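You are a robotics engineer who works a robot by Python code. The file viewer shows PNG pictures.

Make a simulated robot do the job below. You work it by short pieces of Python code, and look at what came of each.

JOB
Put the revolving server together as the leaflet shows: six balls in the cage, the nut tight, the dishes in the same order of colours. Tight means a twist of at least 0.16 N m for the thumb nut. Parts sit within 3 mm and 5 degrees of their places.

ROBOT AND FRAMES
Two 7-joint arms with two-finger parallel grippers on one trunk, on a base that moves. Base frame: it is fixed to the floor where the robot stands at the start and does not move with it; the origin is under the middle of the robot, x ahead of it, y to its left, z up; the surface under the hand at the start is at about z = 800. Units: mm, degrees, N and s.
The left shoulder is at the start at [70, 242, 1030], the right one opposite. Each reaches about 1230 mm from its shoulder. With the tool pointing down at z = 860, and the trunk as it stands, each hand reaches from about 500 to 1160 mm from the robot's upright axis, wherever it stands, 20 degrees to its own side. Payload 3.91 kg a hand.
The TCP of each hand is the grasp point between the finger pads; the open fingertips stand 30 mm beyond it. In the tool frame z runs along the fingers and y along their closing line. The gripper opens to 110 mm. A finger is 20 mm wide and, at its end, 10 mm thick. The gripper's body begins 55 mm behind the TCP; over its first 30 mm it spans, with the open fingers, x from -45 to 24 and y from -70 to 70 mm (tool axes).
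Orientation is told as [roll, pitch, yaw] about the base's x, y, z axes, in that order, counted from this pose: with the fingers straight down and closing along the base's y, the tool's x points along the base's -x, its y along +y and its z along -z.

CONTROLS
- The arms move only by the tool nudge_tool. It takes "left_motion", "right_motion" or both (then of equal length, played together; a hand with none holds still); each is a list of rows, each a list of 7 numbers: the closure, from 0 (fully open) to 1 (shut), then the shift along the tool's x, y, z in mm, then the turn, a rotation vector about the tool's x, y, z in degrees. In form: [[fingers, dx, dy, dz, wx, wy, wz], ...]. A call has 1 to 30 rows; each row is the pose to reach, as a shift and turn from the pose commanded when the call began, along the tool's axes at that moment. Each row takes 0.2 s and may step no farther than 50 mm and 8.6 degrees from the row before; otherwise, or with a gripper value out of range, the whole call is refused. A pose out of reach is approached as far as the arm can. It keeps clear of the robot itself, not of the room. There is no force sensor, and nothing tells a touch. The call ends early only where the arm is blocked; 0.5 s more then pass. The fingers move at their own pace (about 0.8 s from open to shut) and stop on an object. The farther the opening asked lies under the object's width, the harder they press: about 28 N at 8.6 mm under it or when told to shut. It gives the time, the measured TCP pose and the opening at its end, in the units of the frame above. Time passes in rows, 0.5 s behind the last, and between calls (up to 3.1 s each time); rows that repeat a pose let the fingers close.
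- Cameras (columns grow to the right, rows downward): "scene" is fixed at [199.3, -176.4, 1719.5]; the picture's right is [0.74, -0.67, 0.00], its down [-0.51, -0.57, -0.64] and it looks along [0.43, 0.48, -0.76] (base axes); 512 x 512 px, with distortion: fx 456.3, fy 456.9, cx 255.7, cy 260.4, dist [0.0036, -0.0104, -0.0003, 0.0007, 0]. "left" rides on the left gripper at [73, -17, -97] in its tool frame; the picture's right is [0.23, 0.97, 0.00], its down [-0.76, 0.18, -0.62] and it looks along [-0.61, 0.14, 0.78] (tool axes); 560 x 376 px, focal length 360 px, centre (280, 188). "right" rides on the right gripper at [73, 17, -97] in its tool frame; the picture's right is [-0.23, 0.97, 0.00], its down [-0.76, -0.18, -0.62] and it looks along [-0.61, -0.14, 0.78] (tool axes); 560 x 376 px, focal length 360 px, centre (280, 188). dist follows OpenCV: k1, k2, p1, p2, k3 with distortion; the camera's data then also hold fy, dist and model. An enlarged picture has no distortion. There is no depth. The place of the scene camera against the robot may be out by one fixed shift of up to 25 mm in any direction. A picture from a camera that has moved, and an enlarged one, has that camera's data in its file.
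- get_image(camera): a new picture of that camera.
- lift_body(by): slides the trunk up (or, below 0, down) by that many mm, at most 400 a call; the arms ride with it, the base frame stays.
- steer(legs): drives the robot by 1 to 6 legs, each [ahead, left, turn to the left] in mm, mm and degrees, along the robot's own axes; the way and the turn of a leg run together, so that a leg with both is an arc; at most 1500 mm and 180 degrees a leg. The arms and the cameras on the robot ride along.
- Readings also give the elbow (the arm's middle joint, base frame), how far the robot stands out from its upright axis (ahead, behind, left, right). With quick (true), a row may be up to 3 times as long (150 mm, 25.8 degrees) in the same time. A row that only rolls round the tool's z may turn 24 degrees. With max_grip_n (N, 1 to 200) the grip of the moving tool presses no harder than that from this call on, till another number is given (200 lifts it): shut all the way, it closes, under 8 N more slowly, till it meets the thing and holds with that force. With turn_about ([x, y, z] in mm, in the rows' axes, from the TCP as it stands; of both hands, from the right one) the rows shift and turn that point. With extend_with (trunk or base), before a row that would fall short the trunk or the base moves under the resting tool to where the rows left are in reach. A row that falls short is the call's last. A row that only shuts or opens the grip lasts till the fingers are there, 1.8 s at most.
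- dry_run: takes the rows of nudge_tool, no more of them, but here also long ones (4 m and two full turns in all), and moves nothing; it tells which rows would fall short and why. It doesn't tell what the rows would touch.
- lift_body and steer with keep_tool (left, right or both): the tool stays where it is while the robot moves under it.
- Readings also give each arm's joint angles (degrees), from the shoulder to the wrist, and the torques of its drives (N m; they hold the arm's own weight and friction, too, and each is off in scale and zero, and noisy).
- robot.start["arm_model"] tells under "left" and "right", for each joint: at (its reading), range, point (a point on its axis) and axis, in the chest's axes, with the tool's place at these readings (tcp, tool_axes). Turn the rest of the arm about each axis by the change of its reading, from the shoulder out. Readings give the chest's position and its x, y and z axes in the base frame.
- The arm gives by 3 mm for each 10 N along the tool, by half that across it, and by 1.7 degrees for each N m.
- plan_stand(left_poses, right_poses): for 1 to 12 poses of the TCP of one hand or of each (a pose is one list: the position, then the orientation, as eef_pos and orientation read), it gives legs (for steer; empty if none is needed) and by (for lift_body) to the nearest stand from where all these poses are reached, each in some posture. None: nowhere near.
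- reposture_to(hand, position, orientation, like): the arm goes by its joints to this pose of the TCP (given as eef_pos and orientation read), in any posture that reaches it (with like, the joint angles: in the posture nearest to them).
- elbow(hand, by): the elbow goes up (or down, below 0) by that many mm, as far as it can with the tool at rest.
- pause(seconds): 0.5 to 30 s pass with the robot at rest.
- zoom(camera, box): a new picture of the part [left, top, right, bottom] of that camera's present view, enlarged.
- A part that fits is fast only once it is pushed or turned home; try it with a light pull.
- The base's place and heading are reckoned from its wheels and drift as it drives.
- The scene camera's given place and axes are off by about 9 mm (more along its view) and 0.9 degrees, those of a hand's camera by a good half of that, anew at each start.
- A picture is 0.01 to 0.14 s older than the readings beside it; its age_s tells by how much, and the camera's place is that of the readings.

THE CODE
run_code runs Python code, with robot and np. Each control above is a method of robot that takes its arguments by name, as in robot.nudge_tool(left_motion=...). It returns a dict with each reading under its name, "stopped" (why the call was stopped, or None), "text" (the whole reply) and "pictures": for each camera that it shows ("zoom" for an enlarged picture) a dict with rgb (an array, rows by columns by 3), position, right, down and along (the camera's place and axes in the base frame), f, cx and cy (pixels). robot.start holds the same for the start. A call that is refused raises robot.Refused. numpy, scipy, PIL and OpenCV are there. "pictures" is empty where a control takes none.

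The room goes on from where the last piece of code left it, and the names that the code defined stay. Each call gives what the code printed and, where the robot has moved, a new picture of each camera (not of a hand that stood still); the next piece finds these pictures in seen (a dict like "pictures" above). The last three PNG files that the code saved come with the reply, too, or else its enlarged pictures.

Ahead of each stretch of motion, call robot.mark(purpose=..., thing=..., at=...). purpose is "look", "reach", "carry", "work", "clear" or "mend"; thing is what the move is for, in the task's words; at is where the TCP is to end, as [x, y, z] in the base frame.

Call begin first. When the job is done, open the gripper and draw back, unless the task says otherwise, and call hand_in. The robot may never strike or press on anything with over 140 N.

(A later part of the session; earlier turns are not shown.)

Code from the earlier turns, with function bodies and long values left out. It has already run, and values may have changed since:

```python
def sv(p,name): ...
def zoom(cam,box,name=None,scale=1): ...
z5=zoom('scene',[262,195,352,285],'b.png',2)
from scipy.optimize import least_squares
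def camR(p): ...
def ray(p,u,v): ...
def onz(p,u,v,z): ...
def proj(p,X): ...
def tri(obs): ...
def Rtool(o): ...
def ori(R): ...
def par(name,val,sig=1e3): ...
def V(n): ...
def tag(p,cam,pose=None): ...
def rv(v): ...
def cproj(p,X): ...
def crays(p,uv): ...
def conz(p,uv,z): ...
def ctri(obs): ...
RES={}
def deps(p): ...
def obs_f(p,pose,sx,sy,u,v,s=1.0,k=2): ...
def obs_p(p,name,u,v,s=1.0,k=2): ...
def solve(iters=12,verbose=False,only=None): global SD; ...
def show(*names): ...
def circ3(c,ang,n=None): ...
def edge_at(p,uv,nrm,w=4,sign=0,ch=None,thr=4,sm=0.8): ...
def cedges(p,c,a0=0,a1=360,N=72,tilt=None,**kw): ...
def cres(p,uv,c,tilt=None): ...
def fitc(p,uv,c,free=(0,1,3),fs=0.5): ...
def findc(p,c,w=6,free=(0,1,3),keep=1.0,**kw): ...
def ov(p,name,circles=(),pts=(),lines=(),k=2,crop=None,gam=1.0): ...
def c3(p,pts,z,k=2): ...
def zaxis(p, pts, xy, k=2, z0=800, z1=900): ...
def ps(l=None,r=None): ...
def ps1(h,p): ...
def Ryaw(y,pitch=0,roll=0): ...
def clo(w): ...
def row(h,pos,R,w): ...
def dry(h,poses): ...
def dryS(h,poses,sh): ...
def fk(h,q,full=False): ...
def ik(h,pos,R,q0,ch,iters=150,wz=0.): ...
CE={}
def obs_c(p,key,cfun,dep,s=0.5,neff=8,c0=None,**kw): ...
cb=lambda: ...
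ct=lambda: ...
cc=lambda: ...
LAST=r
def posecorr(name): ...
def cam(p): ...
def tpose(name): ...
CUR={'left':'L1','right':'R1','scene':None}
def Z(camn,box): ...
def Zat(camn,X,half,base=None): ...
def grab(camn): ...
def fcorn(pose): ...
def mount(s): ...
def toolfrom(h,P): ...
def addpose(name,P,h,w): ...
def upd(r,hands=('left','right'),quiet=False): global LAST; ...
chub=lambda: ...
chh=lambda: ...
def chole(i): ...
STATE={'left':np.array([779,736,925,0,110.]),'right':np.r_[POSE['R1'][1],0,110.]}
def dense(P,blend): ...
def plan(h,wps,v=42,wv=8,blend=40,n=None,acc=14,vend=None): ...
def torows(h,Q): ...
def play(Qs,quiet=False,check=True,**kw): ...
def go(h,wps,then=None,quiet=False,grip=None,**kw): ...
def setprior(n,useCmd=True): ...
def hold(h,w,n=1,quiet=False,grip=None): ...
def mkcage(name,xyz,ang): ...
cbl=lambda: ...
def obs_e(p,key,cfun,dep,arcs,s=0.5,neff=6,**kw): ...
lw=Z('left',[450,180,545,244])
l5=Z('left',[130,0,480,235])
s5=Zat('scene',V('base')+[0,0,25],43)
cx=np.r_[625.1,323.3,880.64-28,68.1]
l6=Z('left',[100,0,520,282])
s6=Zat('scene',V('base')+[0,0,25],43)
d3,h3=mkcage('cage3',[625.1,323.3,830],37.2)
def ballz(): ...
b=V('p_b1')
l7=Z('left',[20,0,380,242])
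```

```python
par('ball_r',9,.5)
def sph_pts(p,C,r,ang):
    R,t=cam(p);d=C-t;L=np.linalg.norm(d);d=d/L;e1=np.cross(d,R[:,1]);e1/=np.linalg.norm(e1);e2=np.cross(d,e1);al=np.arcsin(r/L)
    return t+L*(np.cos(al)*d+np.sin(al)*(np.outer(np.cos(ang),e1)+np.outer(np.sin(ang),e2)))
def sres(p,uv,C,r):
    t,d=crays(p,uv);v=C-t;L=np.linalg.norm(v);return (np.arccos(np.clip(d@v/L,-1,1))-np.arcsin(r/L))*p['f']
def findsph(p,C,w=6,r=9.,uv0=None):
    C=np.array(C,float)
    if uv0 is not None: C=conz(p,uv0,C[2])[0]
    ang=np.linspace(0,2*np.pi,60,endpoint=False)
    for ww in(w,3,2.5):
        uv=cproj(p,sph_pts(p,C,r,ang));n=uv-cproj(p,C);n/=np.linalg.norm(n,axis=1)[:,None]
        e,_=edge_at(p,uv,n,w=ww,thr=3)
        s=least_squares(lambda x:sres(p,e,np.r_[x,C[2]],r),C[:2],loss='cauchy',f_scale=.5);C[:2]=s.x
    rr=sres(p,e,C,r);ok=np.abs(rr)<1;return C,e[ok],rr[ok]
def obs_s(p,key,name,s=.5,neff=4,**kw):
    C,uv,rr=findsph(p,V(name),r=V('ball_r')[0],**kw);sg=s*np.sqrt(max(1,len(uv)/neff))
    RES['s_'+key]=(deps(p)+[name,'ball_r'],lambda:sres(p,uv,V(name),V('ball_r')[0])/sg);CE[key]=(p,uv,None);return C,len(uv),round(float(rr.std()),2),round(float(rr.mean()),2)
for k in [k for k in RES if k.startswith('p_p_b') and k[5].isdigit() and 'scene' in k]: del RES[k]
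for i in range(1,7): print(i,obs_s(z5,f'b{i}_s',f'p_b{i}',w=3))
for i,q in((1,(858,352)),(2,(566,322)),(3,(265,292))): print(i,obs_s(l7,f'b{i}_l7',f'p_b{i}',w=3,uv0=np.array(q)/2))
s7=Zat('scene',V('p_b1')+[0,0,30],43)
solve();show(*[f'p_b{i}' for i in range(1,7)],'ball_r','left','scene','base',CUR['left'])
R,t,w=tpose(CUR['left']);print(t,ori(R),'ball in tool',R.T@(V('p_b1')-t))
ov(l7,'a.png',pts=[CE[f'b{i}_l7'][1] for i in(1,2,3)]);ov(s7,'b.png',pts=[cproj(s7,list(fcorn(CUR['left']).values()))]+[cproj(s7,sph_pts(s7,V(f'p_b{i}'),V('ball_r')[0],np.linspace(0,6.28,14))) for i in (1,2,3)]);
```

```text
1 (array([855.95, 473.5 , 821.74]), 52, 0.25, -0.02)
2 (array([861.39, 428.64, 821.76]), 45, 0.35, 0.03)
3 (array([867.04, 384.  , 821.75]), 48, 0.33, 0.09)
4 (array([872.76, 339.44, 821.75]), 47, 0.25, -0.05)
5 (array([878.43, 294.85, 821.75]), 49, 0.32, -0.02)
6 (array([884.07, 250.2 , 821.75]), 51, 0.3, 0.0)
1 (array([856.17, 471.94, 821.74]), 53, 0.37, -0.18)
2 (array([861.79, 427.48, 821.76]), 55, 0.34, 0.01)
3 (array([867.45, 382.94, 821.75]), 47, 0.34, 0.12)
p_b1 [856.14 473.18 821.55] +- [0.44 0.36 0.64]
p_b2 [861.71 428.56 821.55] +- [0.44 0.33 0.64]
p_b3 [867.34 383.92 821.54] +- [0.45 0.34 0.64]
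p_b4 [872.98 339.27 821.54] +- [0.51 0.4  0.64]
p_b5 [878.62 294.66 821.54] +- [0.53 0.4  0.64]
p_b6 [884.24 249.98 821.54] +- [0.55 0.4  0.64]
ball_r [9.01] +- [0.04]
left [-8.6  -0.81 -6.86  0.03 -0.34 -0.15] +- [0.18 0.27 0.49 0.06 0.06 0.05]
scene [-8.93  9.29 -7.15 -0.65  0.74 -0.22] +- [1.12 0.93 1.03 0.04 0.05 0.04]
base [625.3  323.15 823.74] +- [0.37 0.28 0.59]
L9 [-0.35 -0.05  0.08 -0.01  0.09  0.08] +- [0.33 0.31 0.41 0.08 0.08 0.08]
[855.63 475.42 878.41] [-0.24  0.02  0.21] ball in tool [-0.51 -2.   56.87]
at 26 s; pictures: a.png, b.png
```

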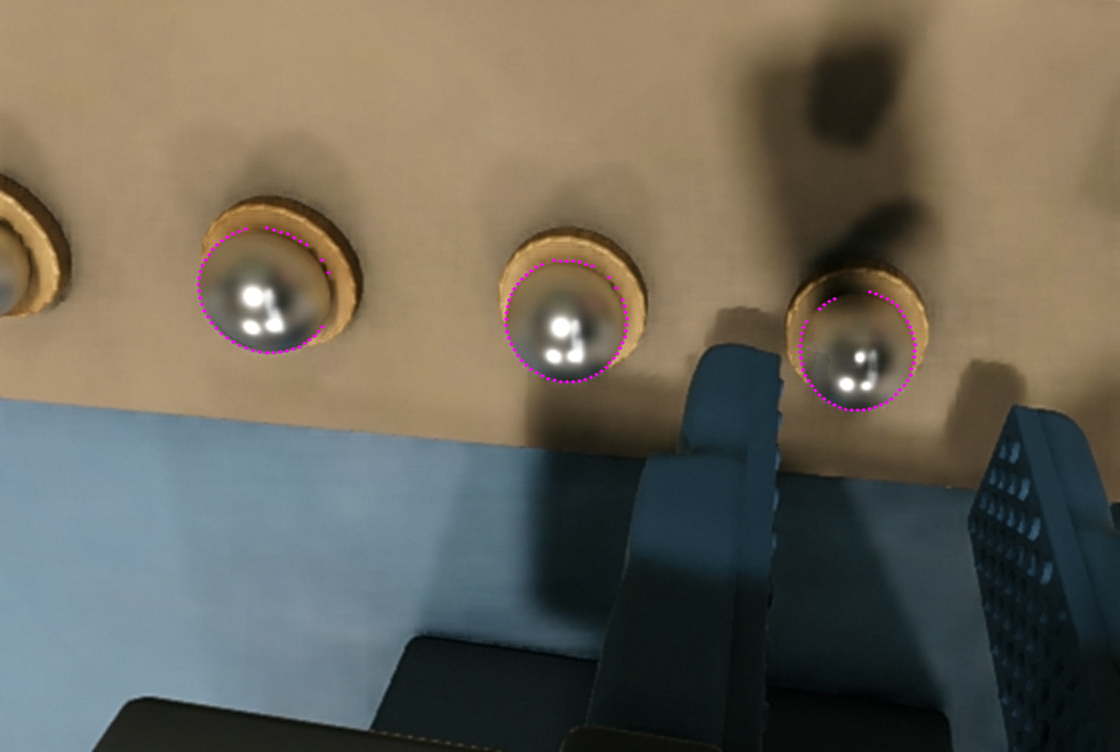

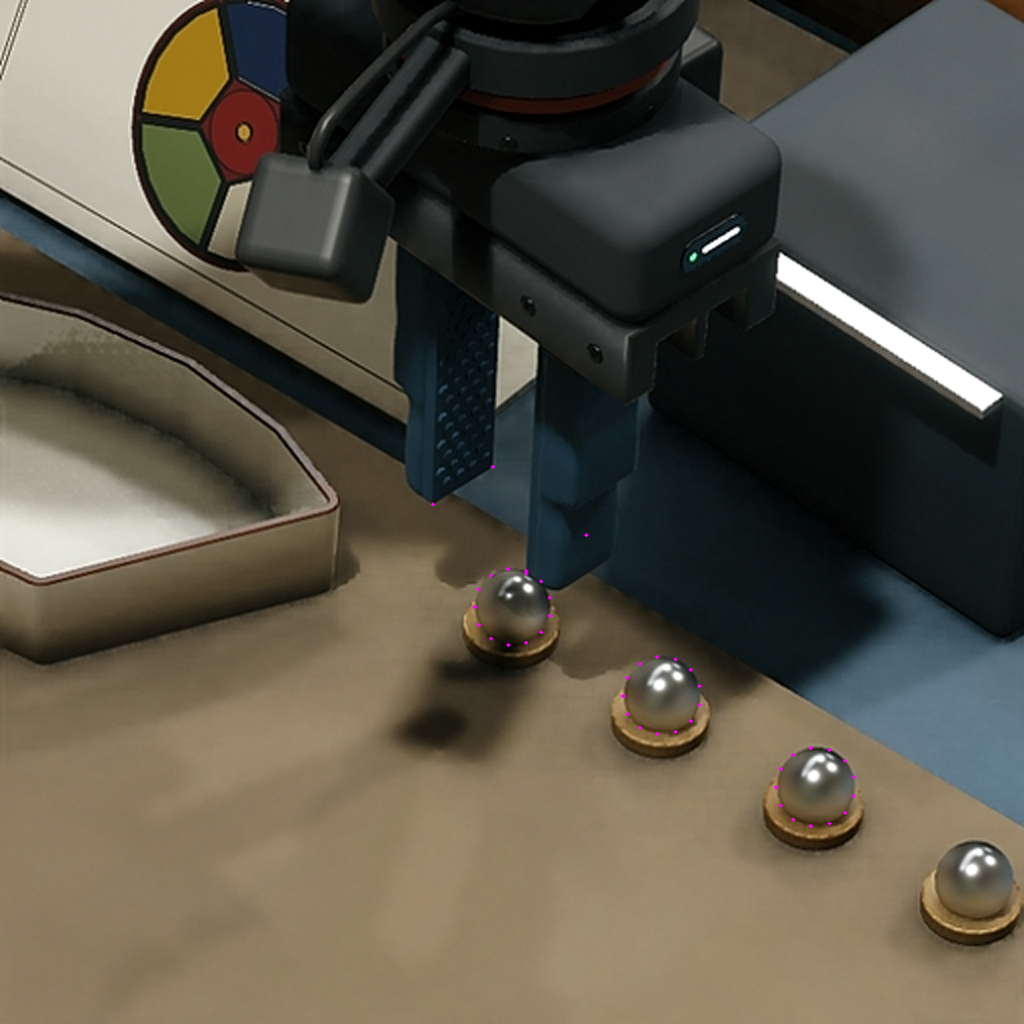

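```python
def est(h): return tpose(CUR[h])
def pick_ball(i,look=True):
    h='left';R,t,w=est(h);b=V(f'p_b{i}').copy()
    if look:
        p=Zat(h,b,45);b,uv,rr=findsph(p,b,w=11);print(' ball seen',b,len(uv),rr.std().round(2));assert len(uv)>30 and np.linalg.norm(b-V(f'p_b{i}'))<4
        PICS['pick']=ov(p,None,pts=[uv],k=1)
    d=b[:2]-(t+R@[0,0,30])[:2];s=STATE[h];x,y=s[:2]+d;print(' corr',d)
    go(h,[[x,y,866,0,30],[x,y,847.4,0,29]],blend=8,v=20,acc=10,vend=6,then=13,quiet=True)
    w=LAST['left_grip_width'];print(' grip',w);assert 15.5<w<19
def hole_xy(k,c=None):
    c=V('cage3') if c is None else c;a=np.radians(c[3]+60*k);return c[:2]+52.05*np.array([np.cos(a),np.sin(a)])
def carry_ball(k):
    s=STATE['left'];x,y=hole_xy(k,CG)
    robot.mark(purpose='carry',thing='ball',at=[x,y,860.8])
    go('left',[[s[0],s[1],908,0,13],[x,y,915,0,13],[x,y,882,0,13]],blend=[40,28],v=44);setprior(CUR['left'])
PICS={};CG=V('cage3').copy()
pick_ball(1,look=False)
carry_ball(1)
l8=Z('left',[60,0,480,282]);ov(l8,'a.png',[d3()]+[h3(i) for i in range(6)]);
```

```text
corr [ 0.51 -2.11]
 grip 16.5
L11 cam [619.75 376.67 884.35] [-0.17 -0.08  0.28] read [618.8, 375.4, 883.2] [-0.3, 0.1, 0.3] cmd [618.6  375.06 882.  ] [0. 0. 0.] w 16.5 
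   q [98.2, 49.6, -94.0, 124.8, 95.2, -88.5, 75.3] tq [36.31, -2.05, 18.91, -3.51, -0.14, 0.94, -0.12]
at 30 s; pictures: scene, left, a.png
```

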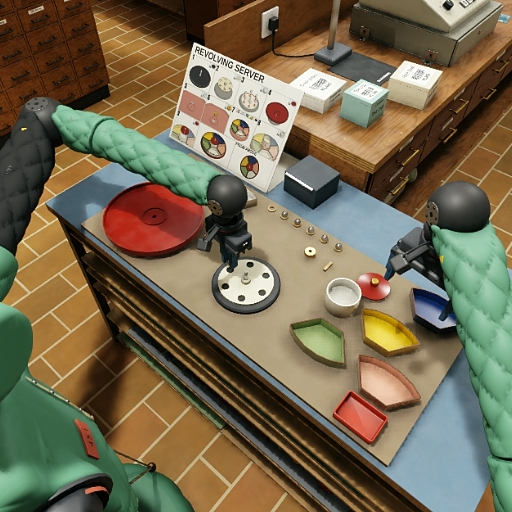

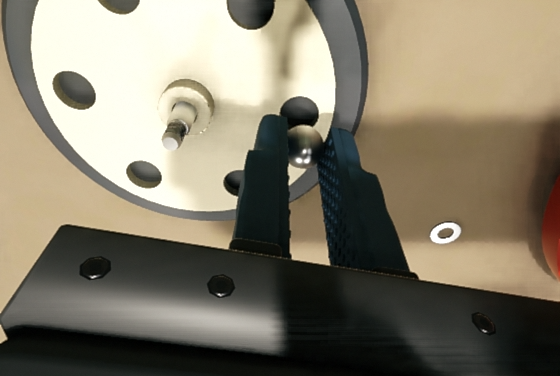

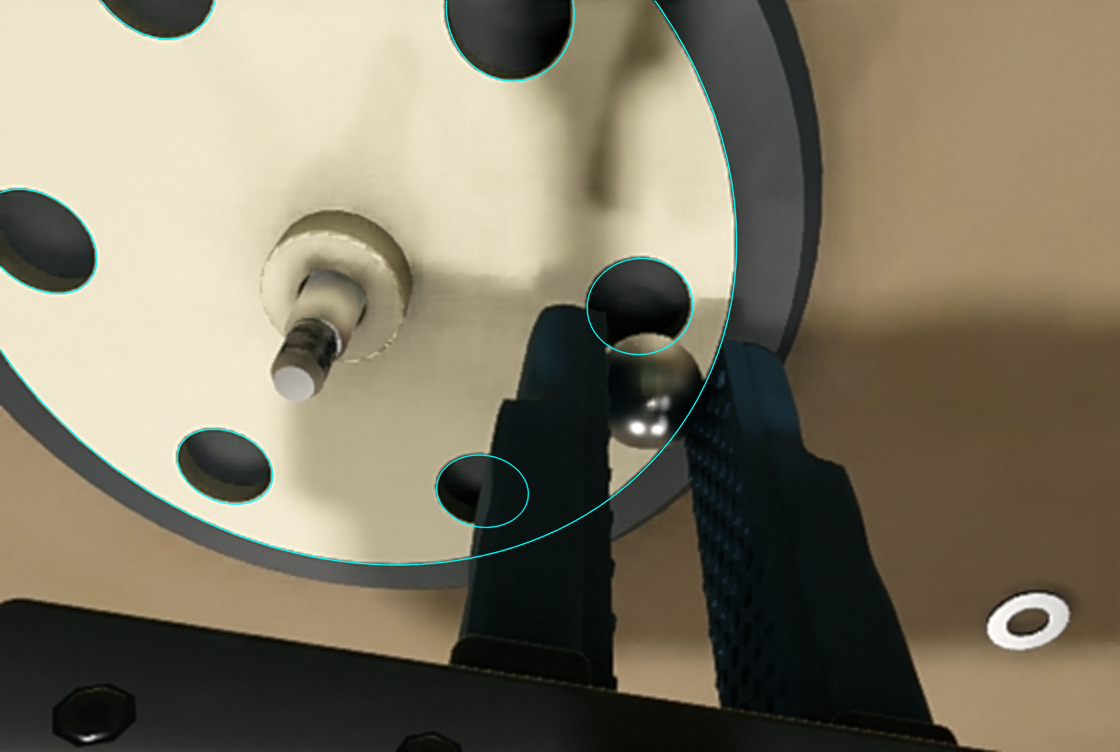

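```python
FILLED=[]
def fit_cage(p,c0,holes,w=6,usez=False):
    c=np.array(c0,float)
    def circs(c): return [np.r_[c[:3],68.1]]+[np.r_[hole_xy(k,c),c[2],9.42] for k in holes]
    for ww in (w,3):
        C=circs(c);E=[cedges(p,C[0],w=ww,sign=-1,N=120,thr=8)]+[cedges(p,q,w=ww,sign=1,N=30,thr=8) for q in C[1:]]
        idx=[0,1,2,3] if usez else [0,1,3]
        def f(x):
            cc_=c.copy();cc_[idx]=x;return np.concatenate([cres(p,e,q) for e,q in zip(E,circs(cc_)) if len(e)])
        s=least_squares(f,c[idx],loss='cauchy',f_scale=.5);c[idx]=s.x
    r=f(s.x);return c,circs(c),int((np.abs(r)<.8).sum()),len(r)
def ball_in_tool(p):
    R,t,w=est('left');C=t+R@[0,0,26];ang=np.r_[np.linspace(-.9,.9,20)+np.pi/2,np.linspace(-.9,.9,20)-np.pi/2]
    x=np.array([0.,26.])
    for ww in(8,4,3):
        C=t+R@[x[0],0,x[1]];uv=cproj(p,sph_pts(p,C,9,ang));n=uv-cproj(p,C);n/=np.linalg.norm(n,axis=1)[:,None];e,_=edge_at(p,uv,n,w=ww,thr=3)
        s=least_squares(lambda y:np.r_[sres(p,e,t+R@[y[0],0,y[1]],9),(y[1]-26)/1.0],x,loss='cauchy',f_scale=.5);x=s.x
    return x,e
def aim_ball(k):
    global CG
    p=Z('left',[60,0,520,309]);R,t,w=est('left')
    c,C,n,m=fit_cage(p,CG,[j for j in range(6) if j not in FILLED],usez=True)
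    x,e=ball_in_tool(Z('left',[245,105,365,186]))
    B=t+R@[np.clip(x[0],-2.5,2.5),0,26];d=hole_xy(k,c)-B[:2];dz=c[2]-829.4
    print(' cage',c,n,m,'ball in tool',x,'corr',d,'dz',round(dz,2));PICS['aim']=ov(p,None,C,k=1)
    CG[3]=c[3];assert np.linalg.norm(d)<4 and n>50 and abs(dz)<2.5
    return d,dz
def drop_ball(k,d,dz):
    s=STATE['left'];x,y=s[:2]+d
    go('left',[[x,y,872,0,13],[x,y,861.0+dz,0,13]],blend=5,v=14,acc=9,vend=5,then=25,quiet=True);FILLED.append(k)
def to_ball(i):
    s=STATE['left'];b=V(f'p_b{i}')
    robot.mark(purpose='reach',thing='ball',at=[b[0],b[1],847.4])
    go('left',[[s[0],s[1],914,0,26],[b[0],b[1]-.8,908,0,30],[b[0],b[1]-.8,876,0,30]],blend=[22,40],v=44);setprior(CUR['left'])
def check_cage(name):
    global CG
    p=Zat('scene',V('base')+[0,0,10],43);c,C,n,m=fit_cage(p,CG,[j for j in range(6) if j not in FILLED]);print(' cage in scene',c,n,m)
    if len(FILLED)<6: CG[3]=c[3]
    ov(p,name,C)
d,dz=aim_ball(1);drop_ball(1,d,dz);to_ball(2);check_cage('a.png')
```

```text
cage [624.89 323.02 828.85  36.92] 165 169 ball in tool [-0.38 26.47] corr [-0.7  -0.75] dz -0.55
L13 cam [859.82 428.07 876.36] [ 0.11 -0.1   0.15] read [860.4, 426.0, 875.2] [0.1, 0.1, 0.1] cmd [861.71 427.76 876.  ] [0. 0. 0.] w 29.8 
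   q [96.6, 40.7, -94.8, 91.0, 94.5, -89.1, 50.4] tq [44.82, -2.24, 21.48, -3.29, -0.13, 0.95, 0.0]
 cage in scene [624.81 323.36 829.33  36.82] 270 270
at 34 s; pictures: scene, left, a.png
```

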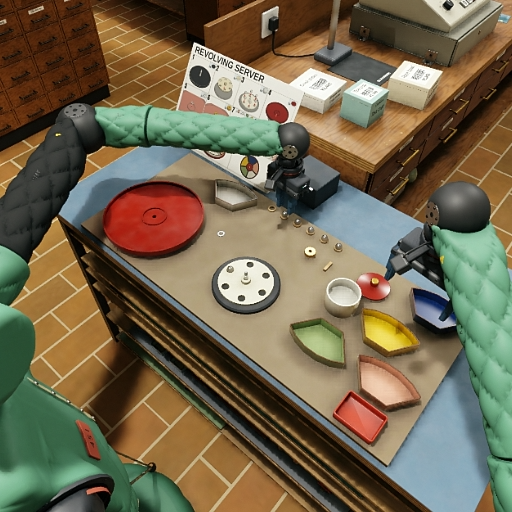

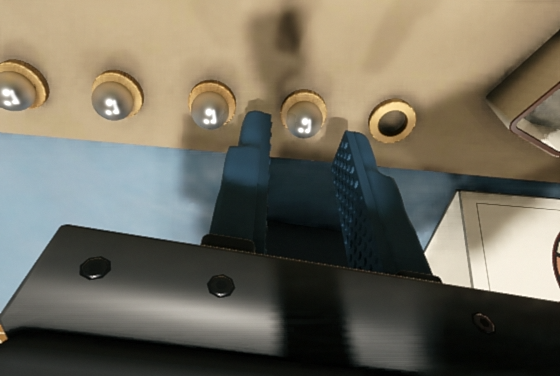

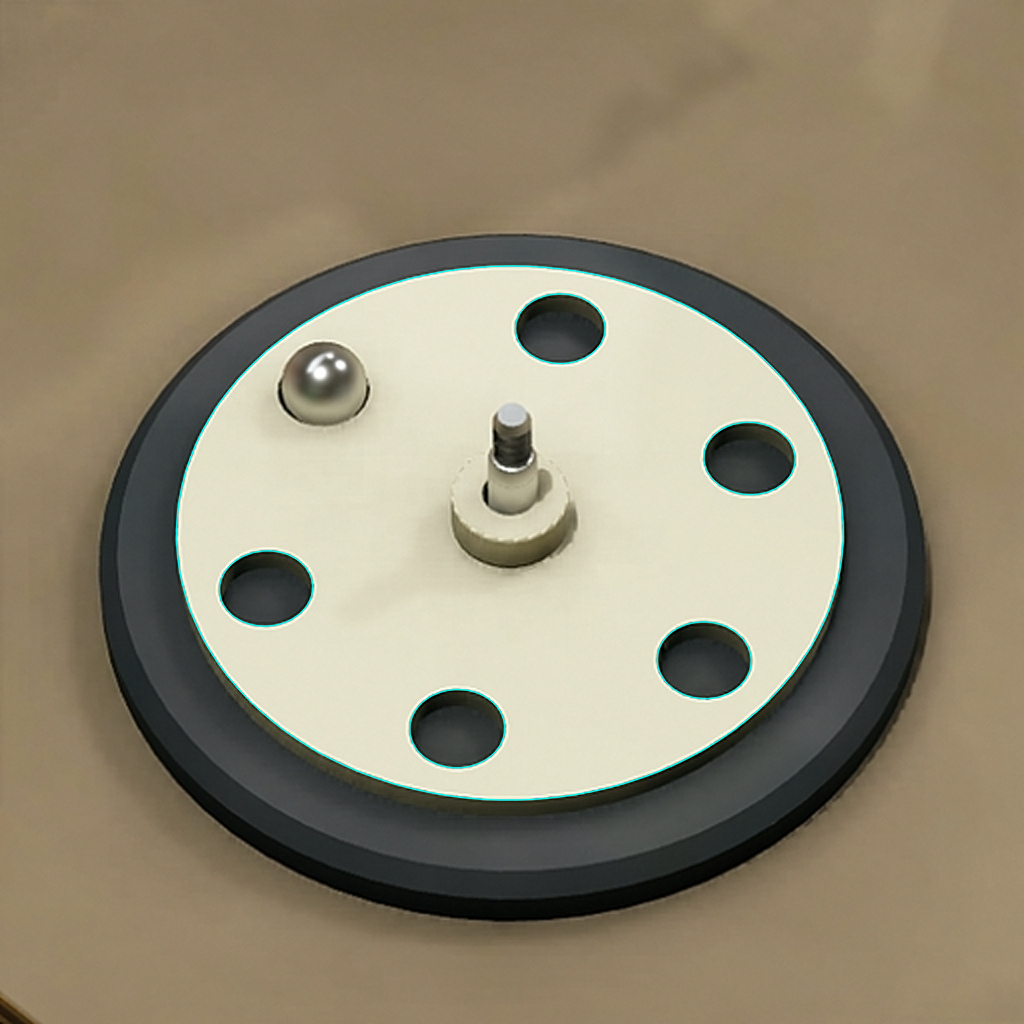

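```python
for i,k in ((2,2),(3,3)):
    pick_ball(i);carry_ball(k);d,dz=aim_ball(k);drop_ball(k,d,dz);to_ball(i+1);check_cage('a.png')
```

```text
ball seen [862.64 429.78 821.55] 30 0.35
Traceback (most recent call last):
  File "code32", line 3, in <module>
    pick_ball(i);carry_ball(k);d,dz=aim_ball(k);drop_ball(k,d,dz);to_ball(i+1);check_cage('a.png')
    ~~~~~~~~~^^^
  File "code30", line 6, in pick_ball
    p=Zat(h,b,45);b,uv,rr=findsph(p,b,w=11);print(' ball seen',b,len(uv),rr.std().round(2));assert len(uv)>30 and np.linalg.norm(b-V(f'p_b{i}'))<4
                                                                                                   ^^^^^^^^^^^^^^^^^^^^^^^^^^^^^^^^^^^^^^^^^^^^^^^
AssertionError
at 34 s; pictures: 135_zoom.png
```

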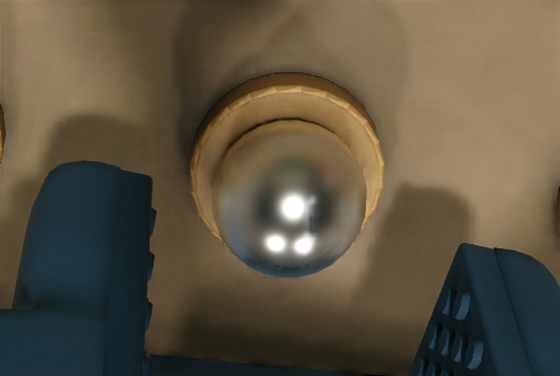

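```python
def see_ball(i):
    b0=V(f'p_b{i}');p=Zat('left',b0,100);best=None
    for dx,dy in((0,0),(1.3,0),(-1.3,0),(0,1.3),(0,-1.3)):
        b,uv,rr=findsph(p,b0+[dx,dy,0],w=4)
        if best is None or len(uv)>len(best[1]): best=(b,uv,rr)
    return (p,)+best
p,b,uv,rr=see_ball(2);print(b,len(uv),rr.std(),V('p_b2'))
ov(p,'a.png',pts=[cproj(p,sph_pts(p,b,9,np.linspace(0,6.28,30)))],k=3,crop=(560,300,1160,850));
```

```text
[862.48 429.79 821.55] 53 0.3910272591681225 [861.71 428.56 821.55]
at 34 s; pictures: a.png
```

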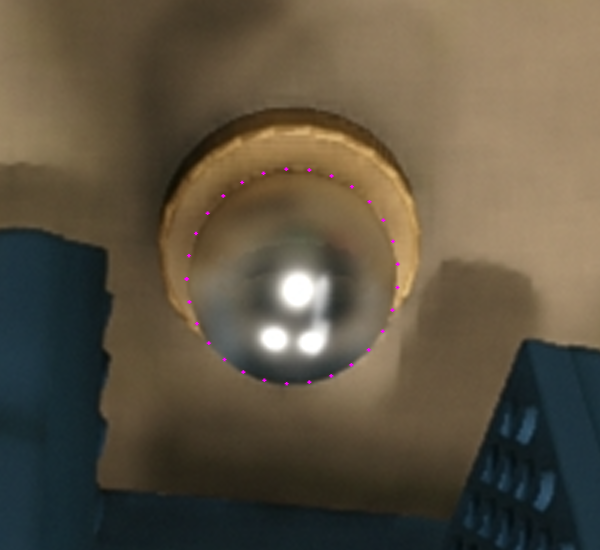

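```python
def pick_ball(i):
    h='left';R,t,w=est(h);p,b,uv,rr=see_ball(i);print(' ball seen',b,len(uv));assert len(uv)>36 and np.linalg.norm(b-V(f'p_b{i}'))<4
    d=b[:2]-(t+R@[0,0,30])[:2];s=STATE[h];x,y=s[:2]+d*.85;print(' corr',d)
    go(h,[[x,y,866,0,30],[x,y,847.4,0,29]],blend=8,v=20,acc=10,vend=6,then=13,quiet=True)
    w=LAST['left_grip_width'];print(' grip',w);assert 15.5<w<19
for i,k in ((2,2),(3,3)):
    pick_ball(i);carry_ball(k);d,dz=aim_ball(k);drop_ball(k,d,dz);to_ball(i+1);check_cage('a.png')
```

```text
ball seen [862.48 429.79 821.55] 53
 corr [1.58 2.34]
 grip 16.7
L15 cam [576.61 344.89 883.73] [0.07 0.07 0.21] read [576.8, 343.3, 883.3] [0.1, 0.1, 0.1] cmd [576.94 343.87 882.  ] [0. 0. 0.] w 16.7 
   q [98.8, 47.1, -94.1, 129.3, 95.6, -88.0, 82.3] tq [35.12, -2.7, 17.28, -3.7, -0.16, 0.89, -0.08]
 cage [625.48 324.11 829.21  36.72] 187 194 ball in tool [ 0.14 26.07] corr [1.02 0.66] dz -0.19
L17 cam [866.71 385.91 878.31] [0.13 0.1  0.07] read [867.6, 385.4, 875.8] [0.1, 0.1, 0.1] cmd [867.34 383.12 876.  ] [0. 0. 0.] w 29.5 
   q [96.6, 37.0, -95.0, 89.4, 94.9, -88.8, 52.4] tq [45.32, -1.49, 21.46, -3.27, -0.05, 0.85, -0.1]
 cage in scene [624.81 323.36 829.33  36.82] 240 240
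 ball seen [868.09 383.21 821.54] 42
 corr [ 0.89 -1.23]
 grip 16.6
L19 cam [582.23 294.24 883.5 ] [0.13 0.19 0.18] read [582.7, 293.3, 881.8] [0.1, 0.2, 0.1] cmd [583.12 292.19 882.  ] [0. 0. 0.] w 16.6 
   q [98.8, 41.0, -94.2, 126.7, 96.0, -87.4, 85.7] tq [36.9, -1.38, 18.68, -3.47, -0.14, 1.06, -0.08]
 cage [624.81 322.86 829.51  36.81] 131 133 ball in tool [ 0.48 26.53] corr [ 0.91 -1.36] dz 0.11
L21 cam [872.47 338.26 876.81] [0.13 0.34 0.18] read [873.8, 337.5, 875.5] [0.2, 0.3, 0.1] cmd [872.98 338.47 876.  ] [0. 0. 0.] w 29.5 
   q [96.6, 32.7, -95.0, 87.3, 95.4, -88.7, 54.5] tq [46.86, -1.53, 20.44, -4.32, -0.14, 0.94, -0.17]
 cage in scene [624.81 323.36 829.33  36.81] 210 210
at 53 s; pictures: scene, left, a.png
```

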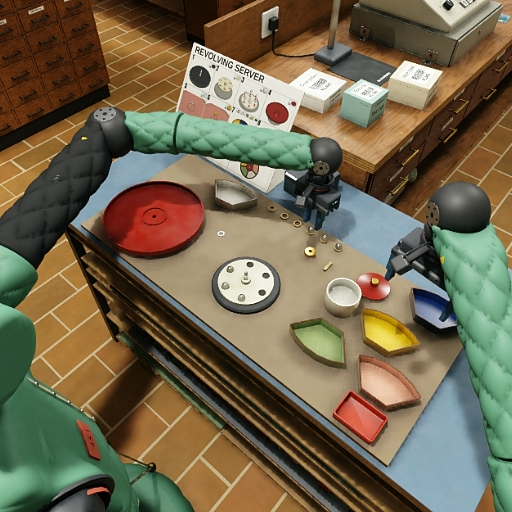

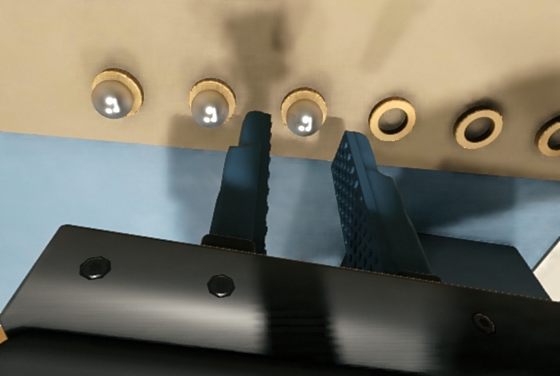

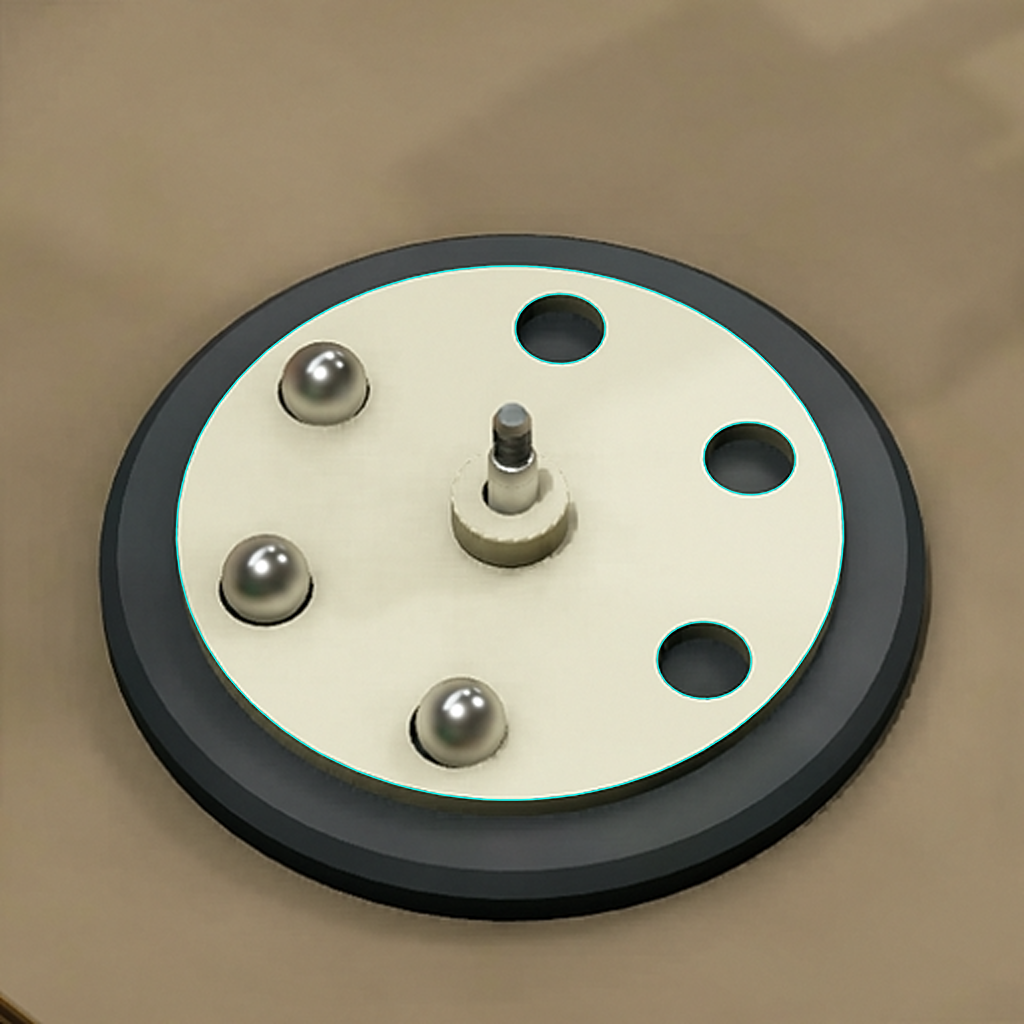

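```python
for i,k in ((4,0),(5,4)):
    pick_ball(i);carry_ball(k);d,dz=aim_ball(k);drop_ball(k,d,dz);to_ball(i+1);check_cage('a.png')
pick_ball(6);carry_ball(5);d,dz=aim_ball(5);drop_ball(5,d,dz)
```

```text
ball seen [873.34 340.31 821.54] 52
 corr [0.45 2.05]
 grip 16.9
L23 cam [668.04 355.2  882.67] [-0.23 -0.11  0.15] read [667.2, 354.5, 882.0] [-0.3, 0.0, 0.1] cmd [666.46 354.57 882.  ] [0. 0. 0.] w 16.9 
   q [97.7, 45.4, -94.1, 118.1, 95.0, -88.3, 72.8] tq [37.55, -2.44, 20.12, -3.67, -0.13, 0.93, -0.07]
 cage [624.58 323.98 830.02  36.85] 107 113 ball in tool [-0.58 26.33] corr [-1.41  0.61] dz 0.62
L25 cam [877.7  295.57 876.77] [-0.14 -0.09  0.16] read [878.6, 294.8, 875.6] [-0.2, -0.1, 0.2] cmd [878.62 293.86 876.  ] [0. 0. 0.] w 29.7 
   q [96.3, 29.0, -94.7, 85.4, 95.0, -88.3, 56.4] tq [48.15, -1.01, 22.06, -3.16, 0.01, 0.89, -0.04]
 cage in scene [624.82 323.36 829.33  36.8 ] 180 180
 ball seen [879.05 294.25 821.54] 53
 corr [ 0.62 -0.18]
 grip 16.5
L27 cam [631.78 274.29 883.02] [ 0.08 -0.16  0.28] read [631.4, 271.8, 881.6] [0.0, -0.1, 0.2] cmd [630.95 271.7  882.  ] [0. 0. 0.] w 16.5 
   q [98.5, 37.7, -94.1, 120.1, 95.7, -87.4, 82.4] tq [38.76, -1.16, 20.22, -3.94, 0.0, 0.84, -0.15]
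 cage [625.28 323.51 829.59  36.99] 70 74 ball in tool [ 0.26 26.19] corr [ 0.55 -0.55] dz 0.19
L29 cam [883.41 250.31 877.21] [0.05 0.08 0.18] read [883.0, 249.3, 876.0] [0.0, 0.1, 0.1] cmd [884.24 249.18 876.  ] [0. 0. 0.] w 30.0 
   q [95.8, 24.7, -94.3, 82.6, 95.1, -88.5, 57.9] tq [48.43, -1.23, 20.95, -3.75, -0.22, 1.03, -0.16]
 cage in scene [624.82 323.36 829.33  36.79] 150 150
 ball seen [885.57 250.54 821.54] 42
 corr [1.89 1.04]
 grip 16.8
L31 cam [673.11 302.79 884.06] [-0.01  0.03  0.16] read [673.4, 302.2, 884.0] [0.0, 0.1, 0.1] cmd [672.63 302.87 882.  ] [0. 0. 0.] w 16.8 
   q [98.0, 39.6, -93.9, 115.6, 95.6, -88.3, 76.0] tq [40.04, -1.15, 19.96, -3.45, -0.3, 0.82, 0.07]
 cage [623.82 323.94 828.64  36.86] 62 64 ball in tool [ 1.13 25.88] corr [-0.11  0.81] dz -0.76
at 76 s; pictures: scene, left, a.png
```

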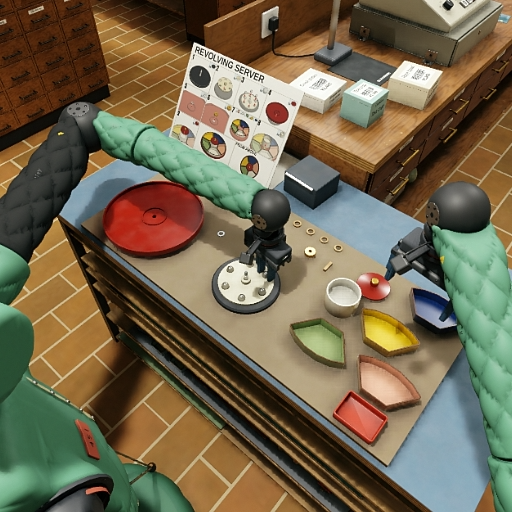

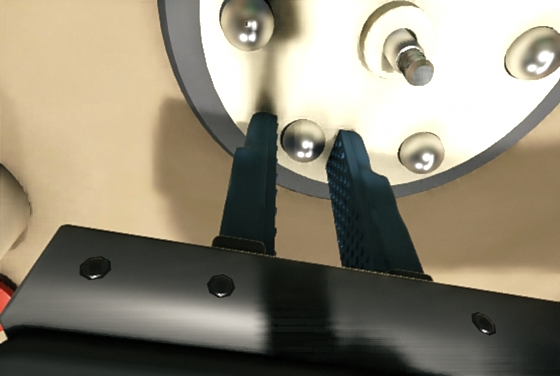

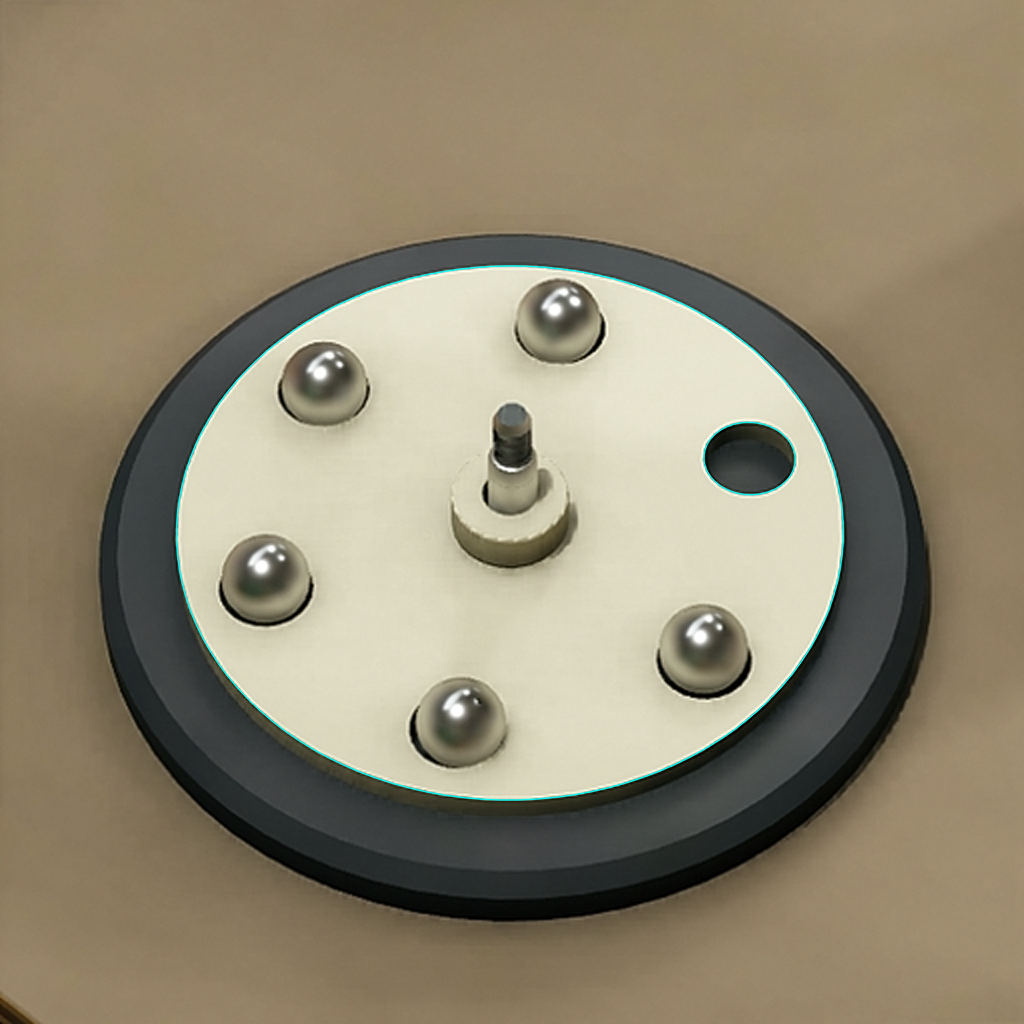

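```python
show('tray','p_thole','tray_r')
TY=15.;ty=np.array([-np.sin(np.radians(TY)),np.cos(np.radians(TY))]);tc=V('tray')[:2].copy()
gl=tc+132.6*ty;gr=tc-132.6*ty;print(gl,gr)
def go2(wl,wr,then=None,quiet=False,bl=40,br=40,grip=None,**kw):
    n=max(len(plan('left',wl,blend=bl,**kw)),len(plan('right',wr,blend=br,**kw)))
    Q={'left':plan('left',wl,blend=bl,n=n,**kw),'right':plan('right',wr,blend=br,n=n,**kw)}
    if then is not None:
        for h in Q: Q[h]=np.vstack([Q[h],np.r_[Q[h][-1,:4],then]])
    r=play(Q,quiet,**({} if grip is None else {'max_grip_n':grip}))
    for h in Q: setprior(CUR[h])
    return r
pc=V('base')[:2]
print(dry('right',[[*gr,940,TY],[*gr,865,TY],[*gr,920,TY],[*(pc-132.6*ty),920,TY],[*(pc-132.6*ty),880,TY]])['text'])
print(dry('left',[[*gl,940,TY],[*gl,865,TY],[*gl,920,TY],[*(pc+132.6*ty),920,TY],[*(pc+132.6*ty),880,TY]])['text'])
```

```text
tray [582.02 650.57 843.44] +- [0.41 0.36 0.67]
p_thole [581.84 650.41 833.88] +- [0.5  0.44 0.95]
tray_r [135.01] +- [0.21]
[547.7  778.65] [616.34 522.49]
right hand would fall short: row 1, 2, 3, 4, 5 (row 1: the arm would meet the other arm; short by 345.0 mm and 9.0 degrees; another posture of the arm reaches the last pose; with extend_with the robot looks for a place from which the rows are in reach)
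every row is in reach
at 76 s; pictures: scene
```

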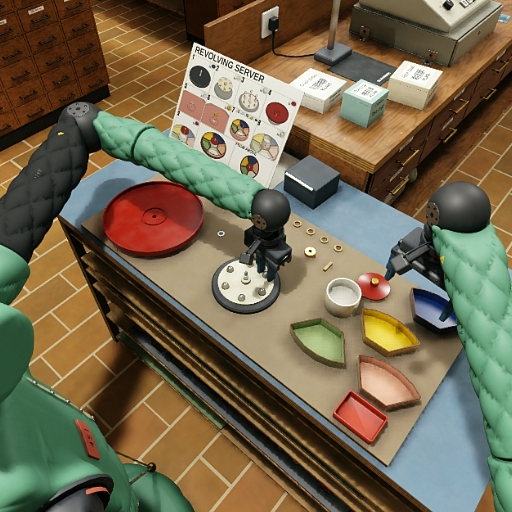

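```python
def dry2(L,Rr):
    return robot.dry_run(left_motion=[row('left',p[:3],Ryaw(p[3]),110) for p in L],right_motion=[row('right',p[:3],Ryaw(p[3]),110) for p in Rr])['text']
sl=STATE['left'];sr=STATE['right']
L=[[sl[0],sl[1],930,0],[*gl,940,TY],[*gl,865,TY],[*gl,920,TY],[*(pc+132.6*ty),920,TY],[*(pc+132.6*ty),880,TY]]
Rr=[[sr[0],sr[1]+10,1050,0],[*gr,950,TY],[*gr,865,TY],[*gr,920,TY],[*(pc-132.6*ty),920,TY],[*(pc-132.6*ty),880,TY]]
print(dry2(L,Rr))
```

```text
every row is in reach
at 76 s; pictures: scene
```

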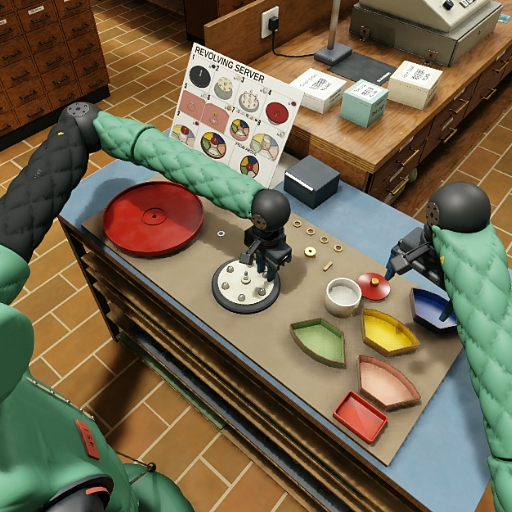

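```python
robot.mark(purpose='reach',thing='tray',at=[*gl,865.5])
r=go2([[sl[0],sl[1],925,0,26],[*gl,935,TY,26],[*gl,895,TY,26]],[[*gr,960,TY,26],[*gr,895,TY,26]],bl=[28,40],br=60,v=42)
lt=Z('left',[0,0,560,376]);rt=Z('right',[0,0,560,376])
cti=lambda:np.r_[V('tray'),130]
ov(lt,'a.png',[ct(),cti()]);ov(rt,'b.png',[ct(),cti()],pts=[cproj(rt,V('p_washer'))])
s8=Zat('scene',V('base')+[0,0,10],43);ov(s8,'c.png',[d3()],pts=[cproj(s8,np.r_[hole_xy(k,CG),832.8]) for k in range(6)]);
```

```text
L33 cam [549.54 779.59 896.87] [-0.16 -0.1  15.17] read [549.4, 778.7, 895.3] [-0.2, 0.0, 15.0] cmd [547.7  778.65 895.  ] [ 0.  0. 15.] w 25.6 
   q [98.0, 90.8, -90.7, 122.4, 93.5, -95.9, 46.9] tq [17.71, -4.85, 18.79, -2.64, 0.06, 0.83, 0.03]
R34 cam [616.36 521.44 896.87] [-0.28  0.17 15.08] read [616.6, 522.4, 896.8] [-0.3, 0.2, 15.2] cmd [616.34 522.49 895.  ] [ 0.  0. 15.] w 26.0 
   q [95.6, -0.3, -89.1, 93.7, -84.6, 90.5, -101.1] tq [51.84, -1.62, 21.8, -0.94, 0.52, -0.8, 0.42]
at 81 s; pictures: scene, right, left, a.png, b.png, c.png
```

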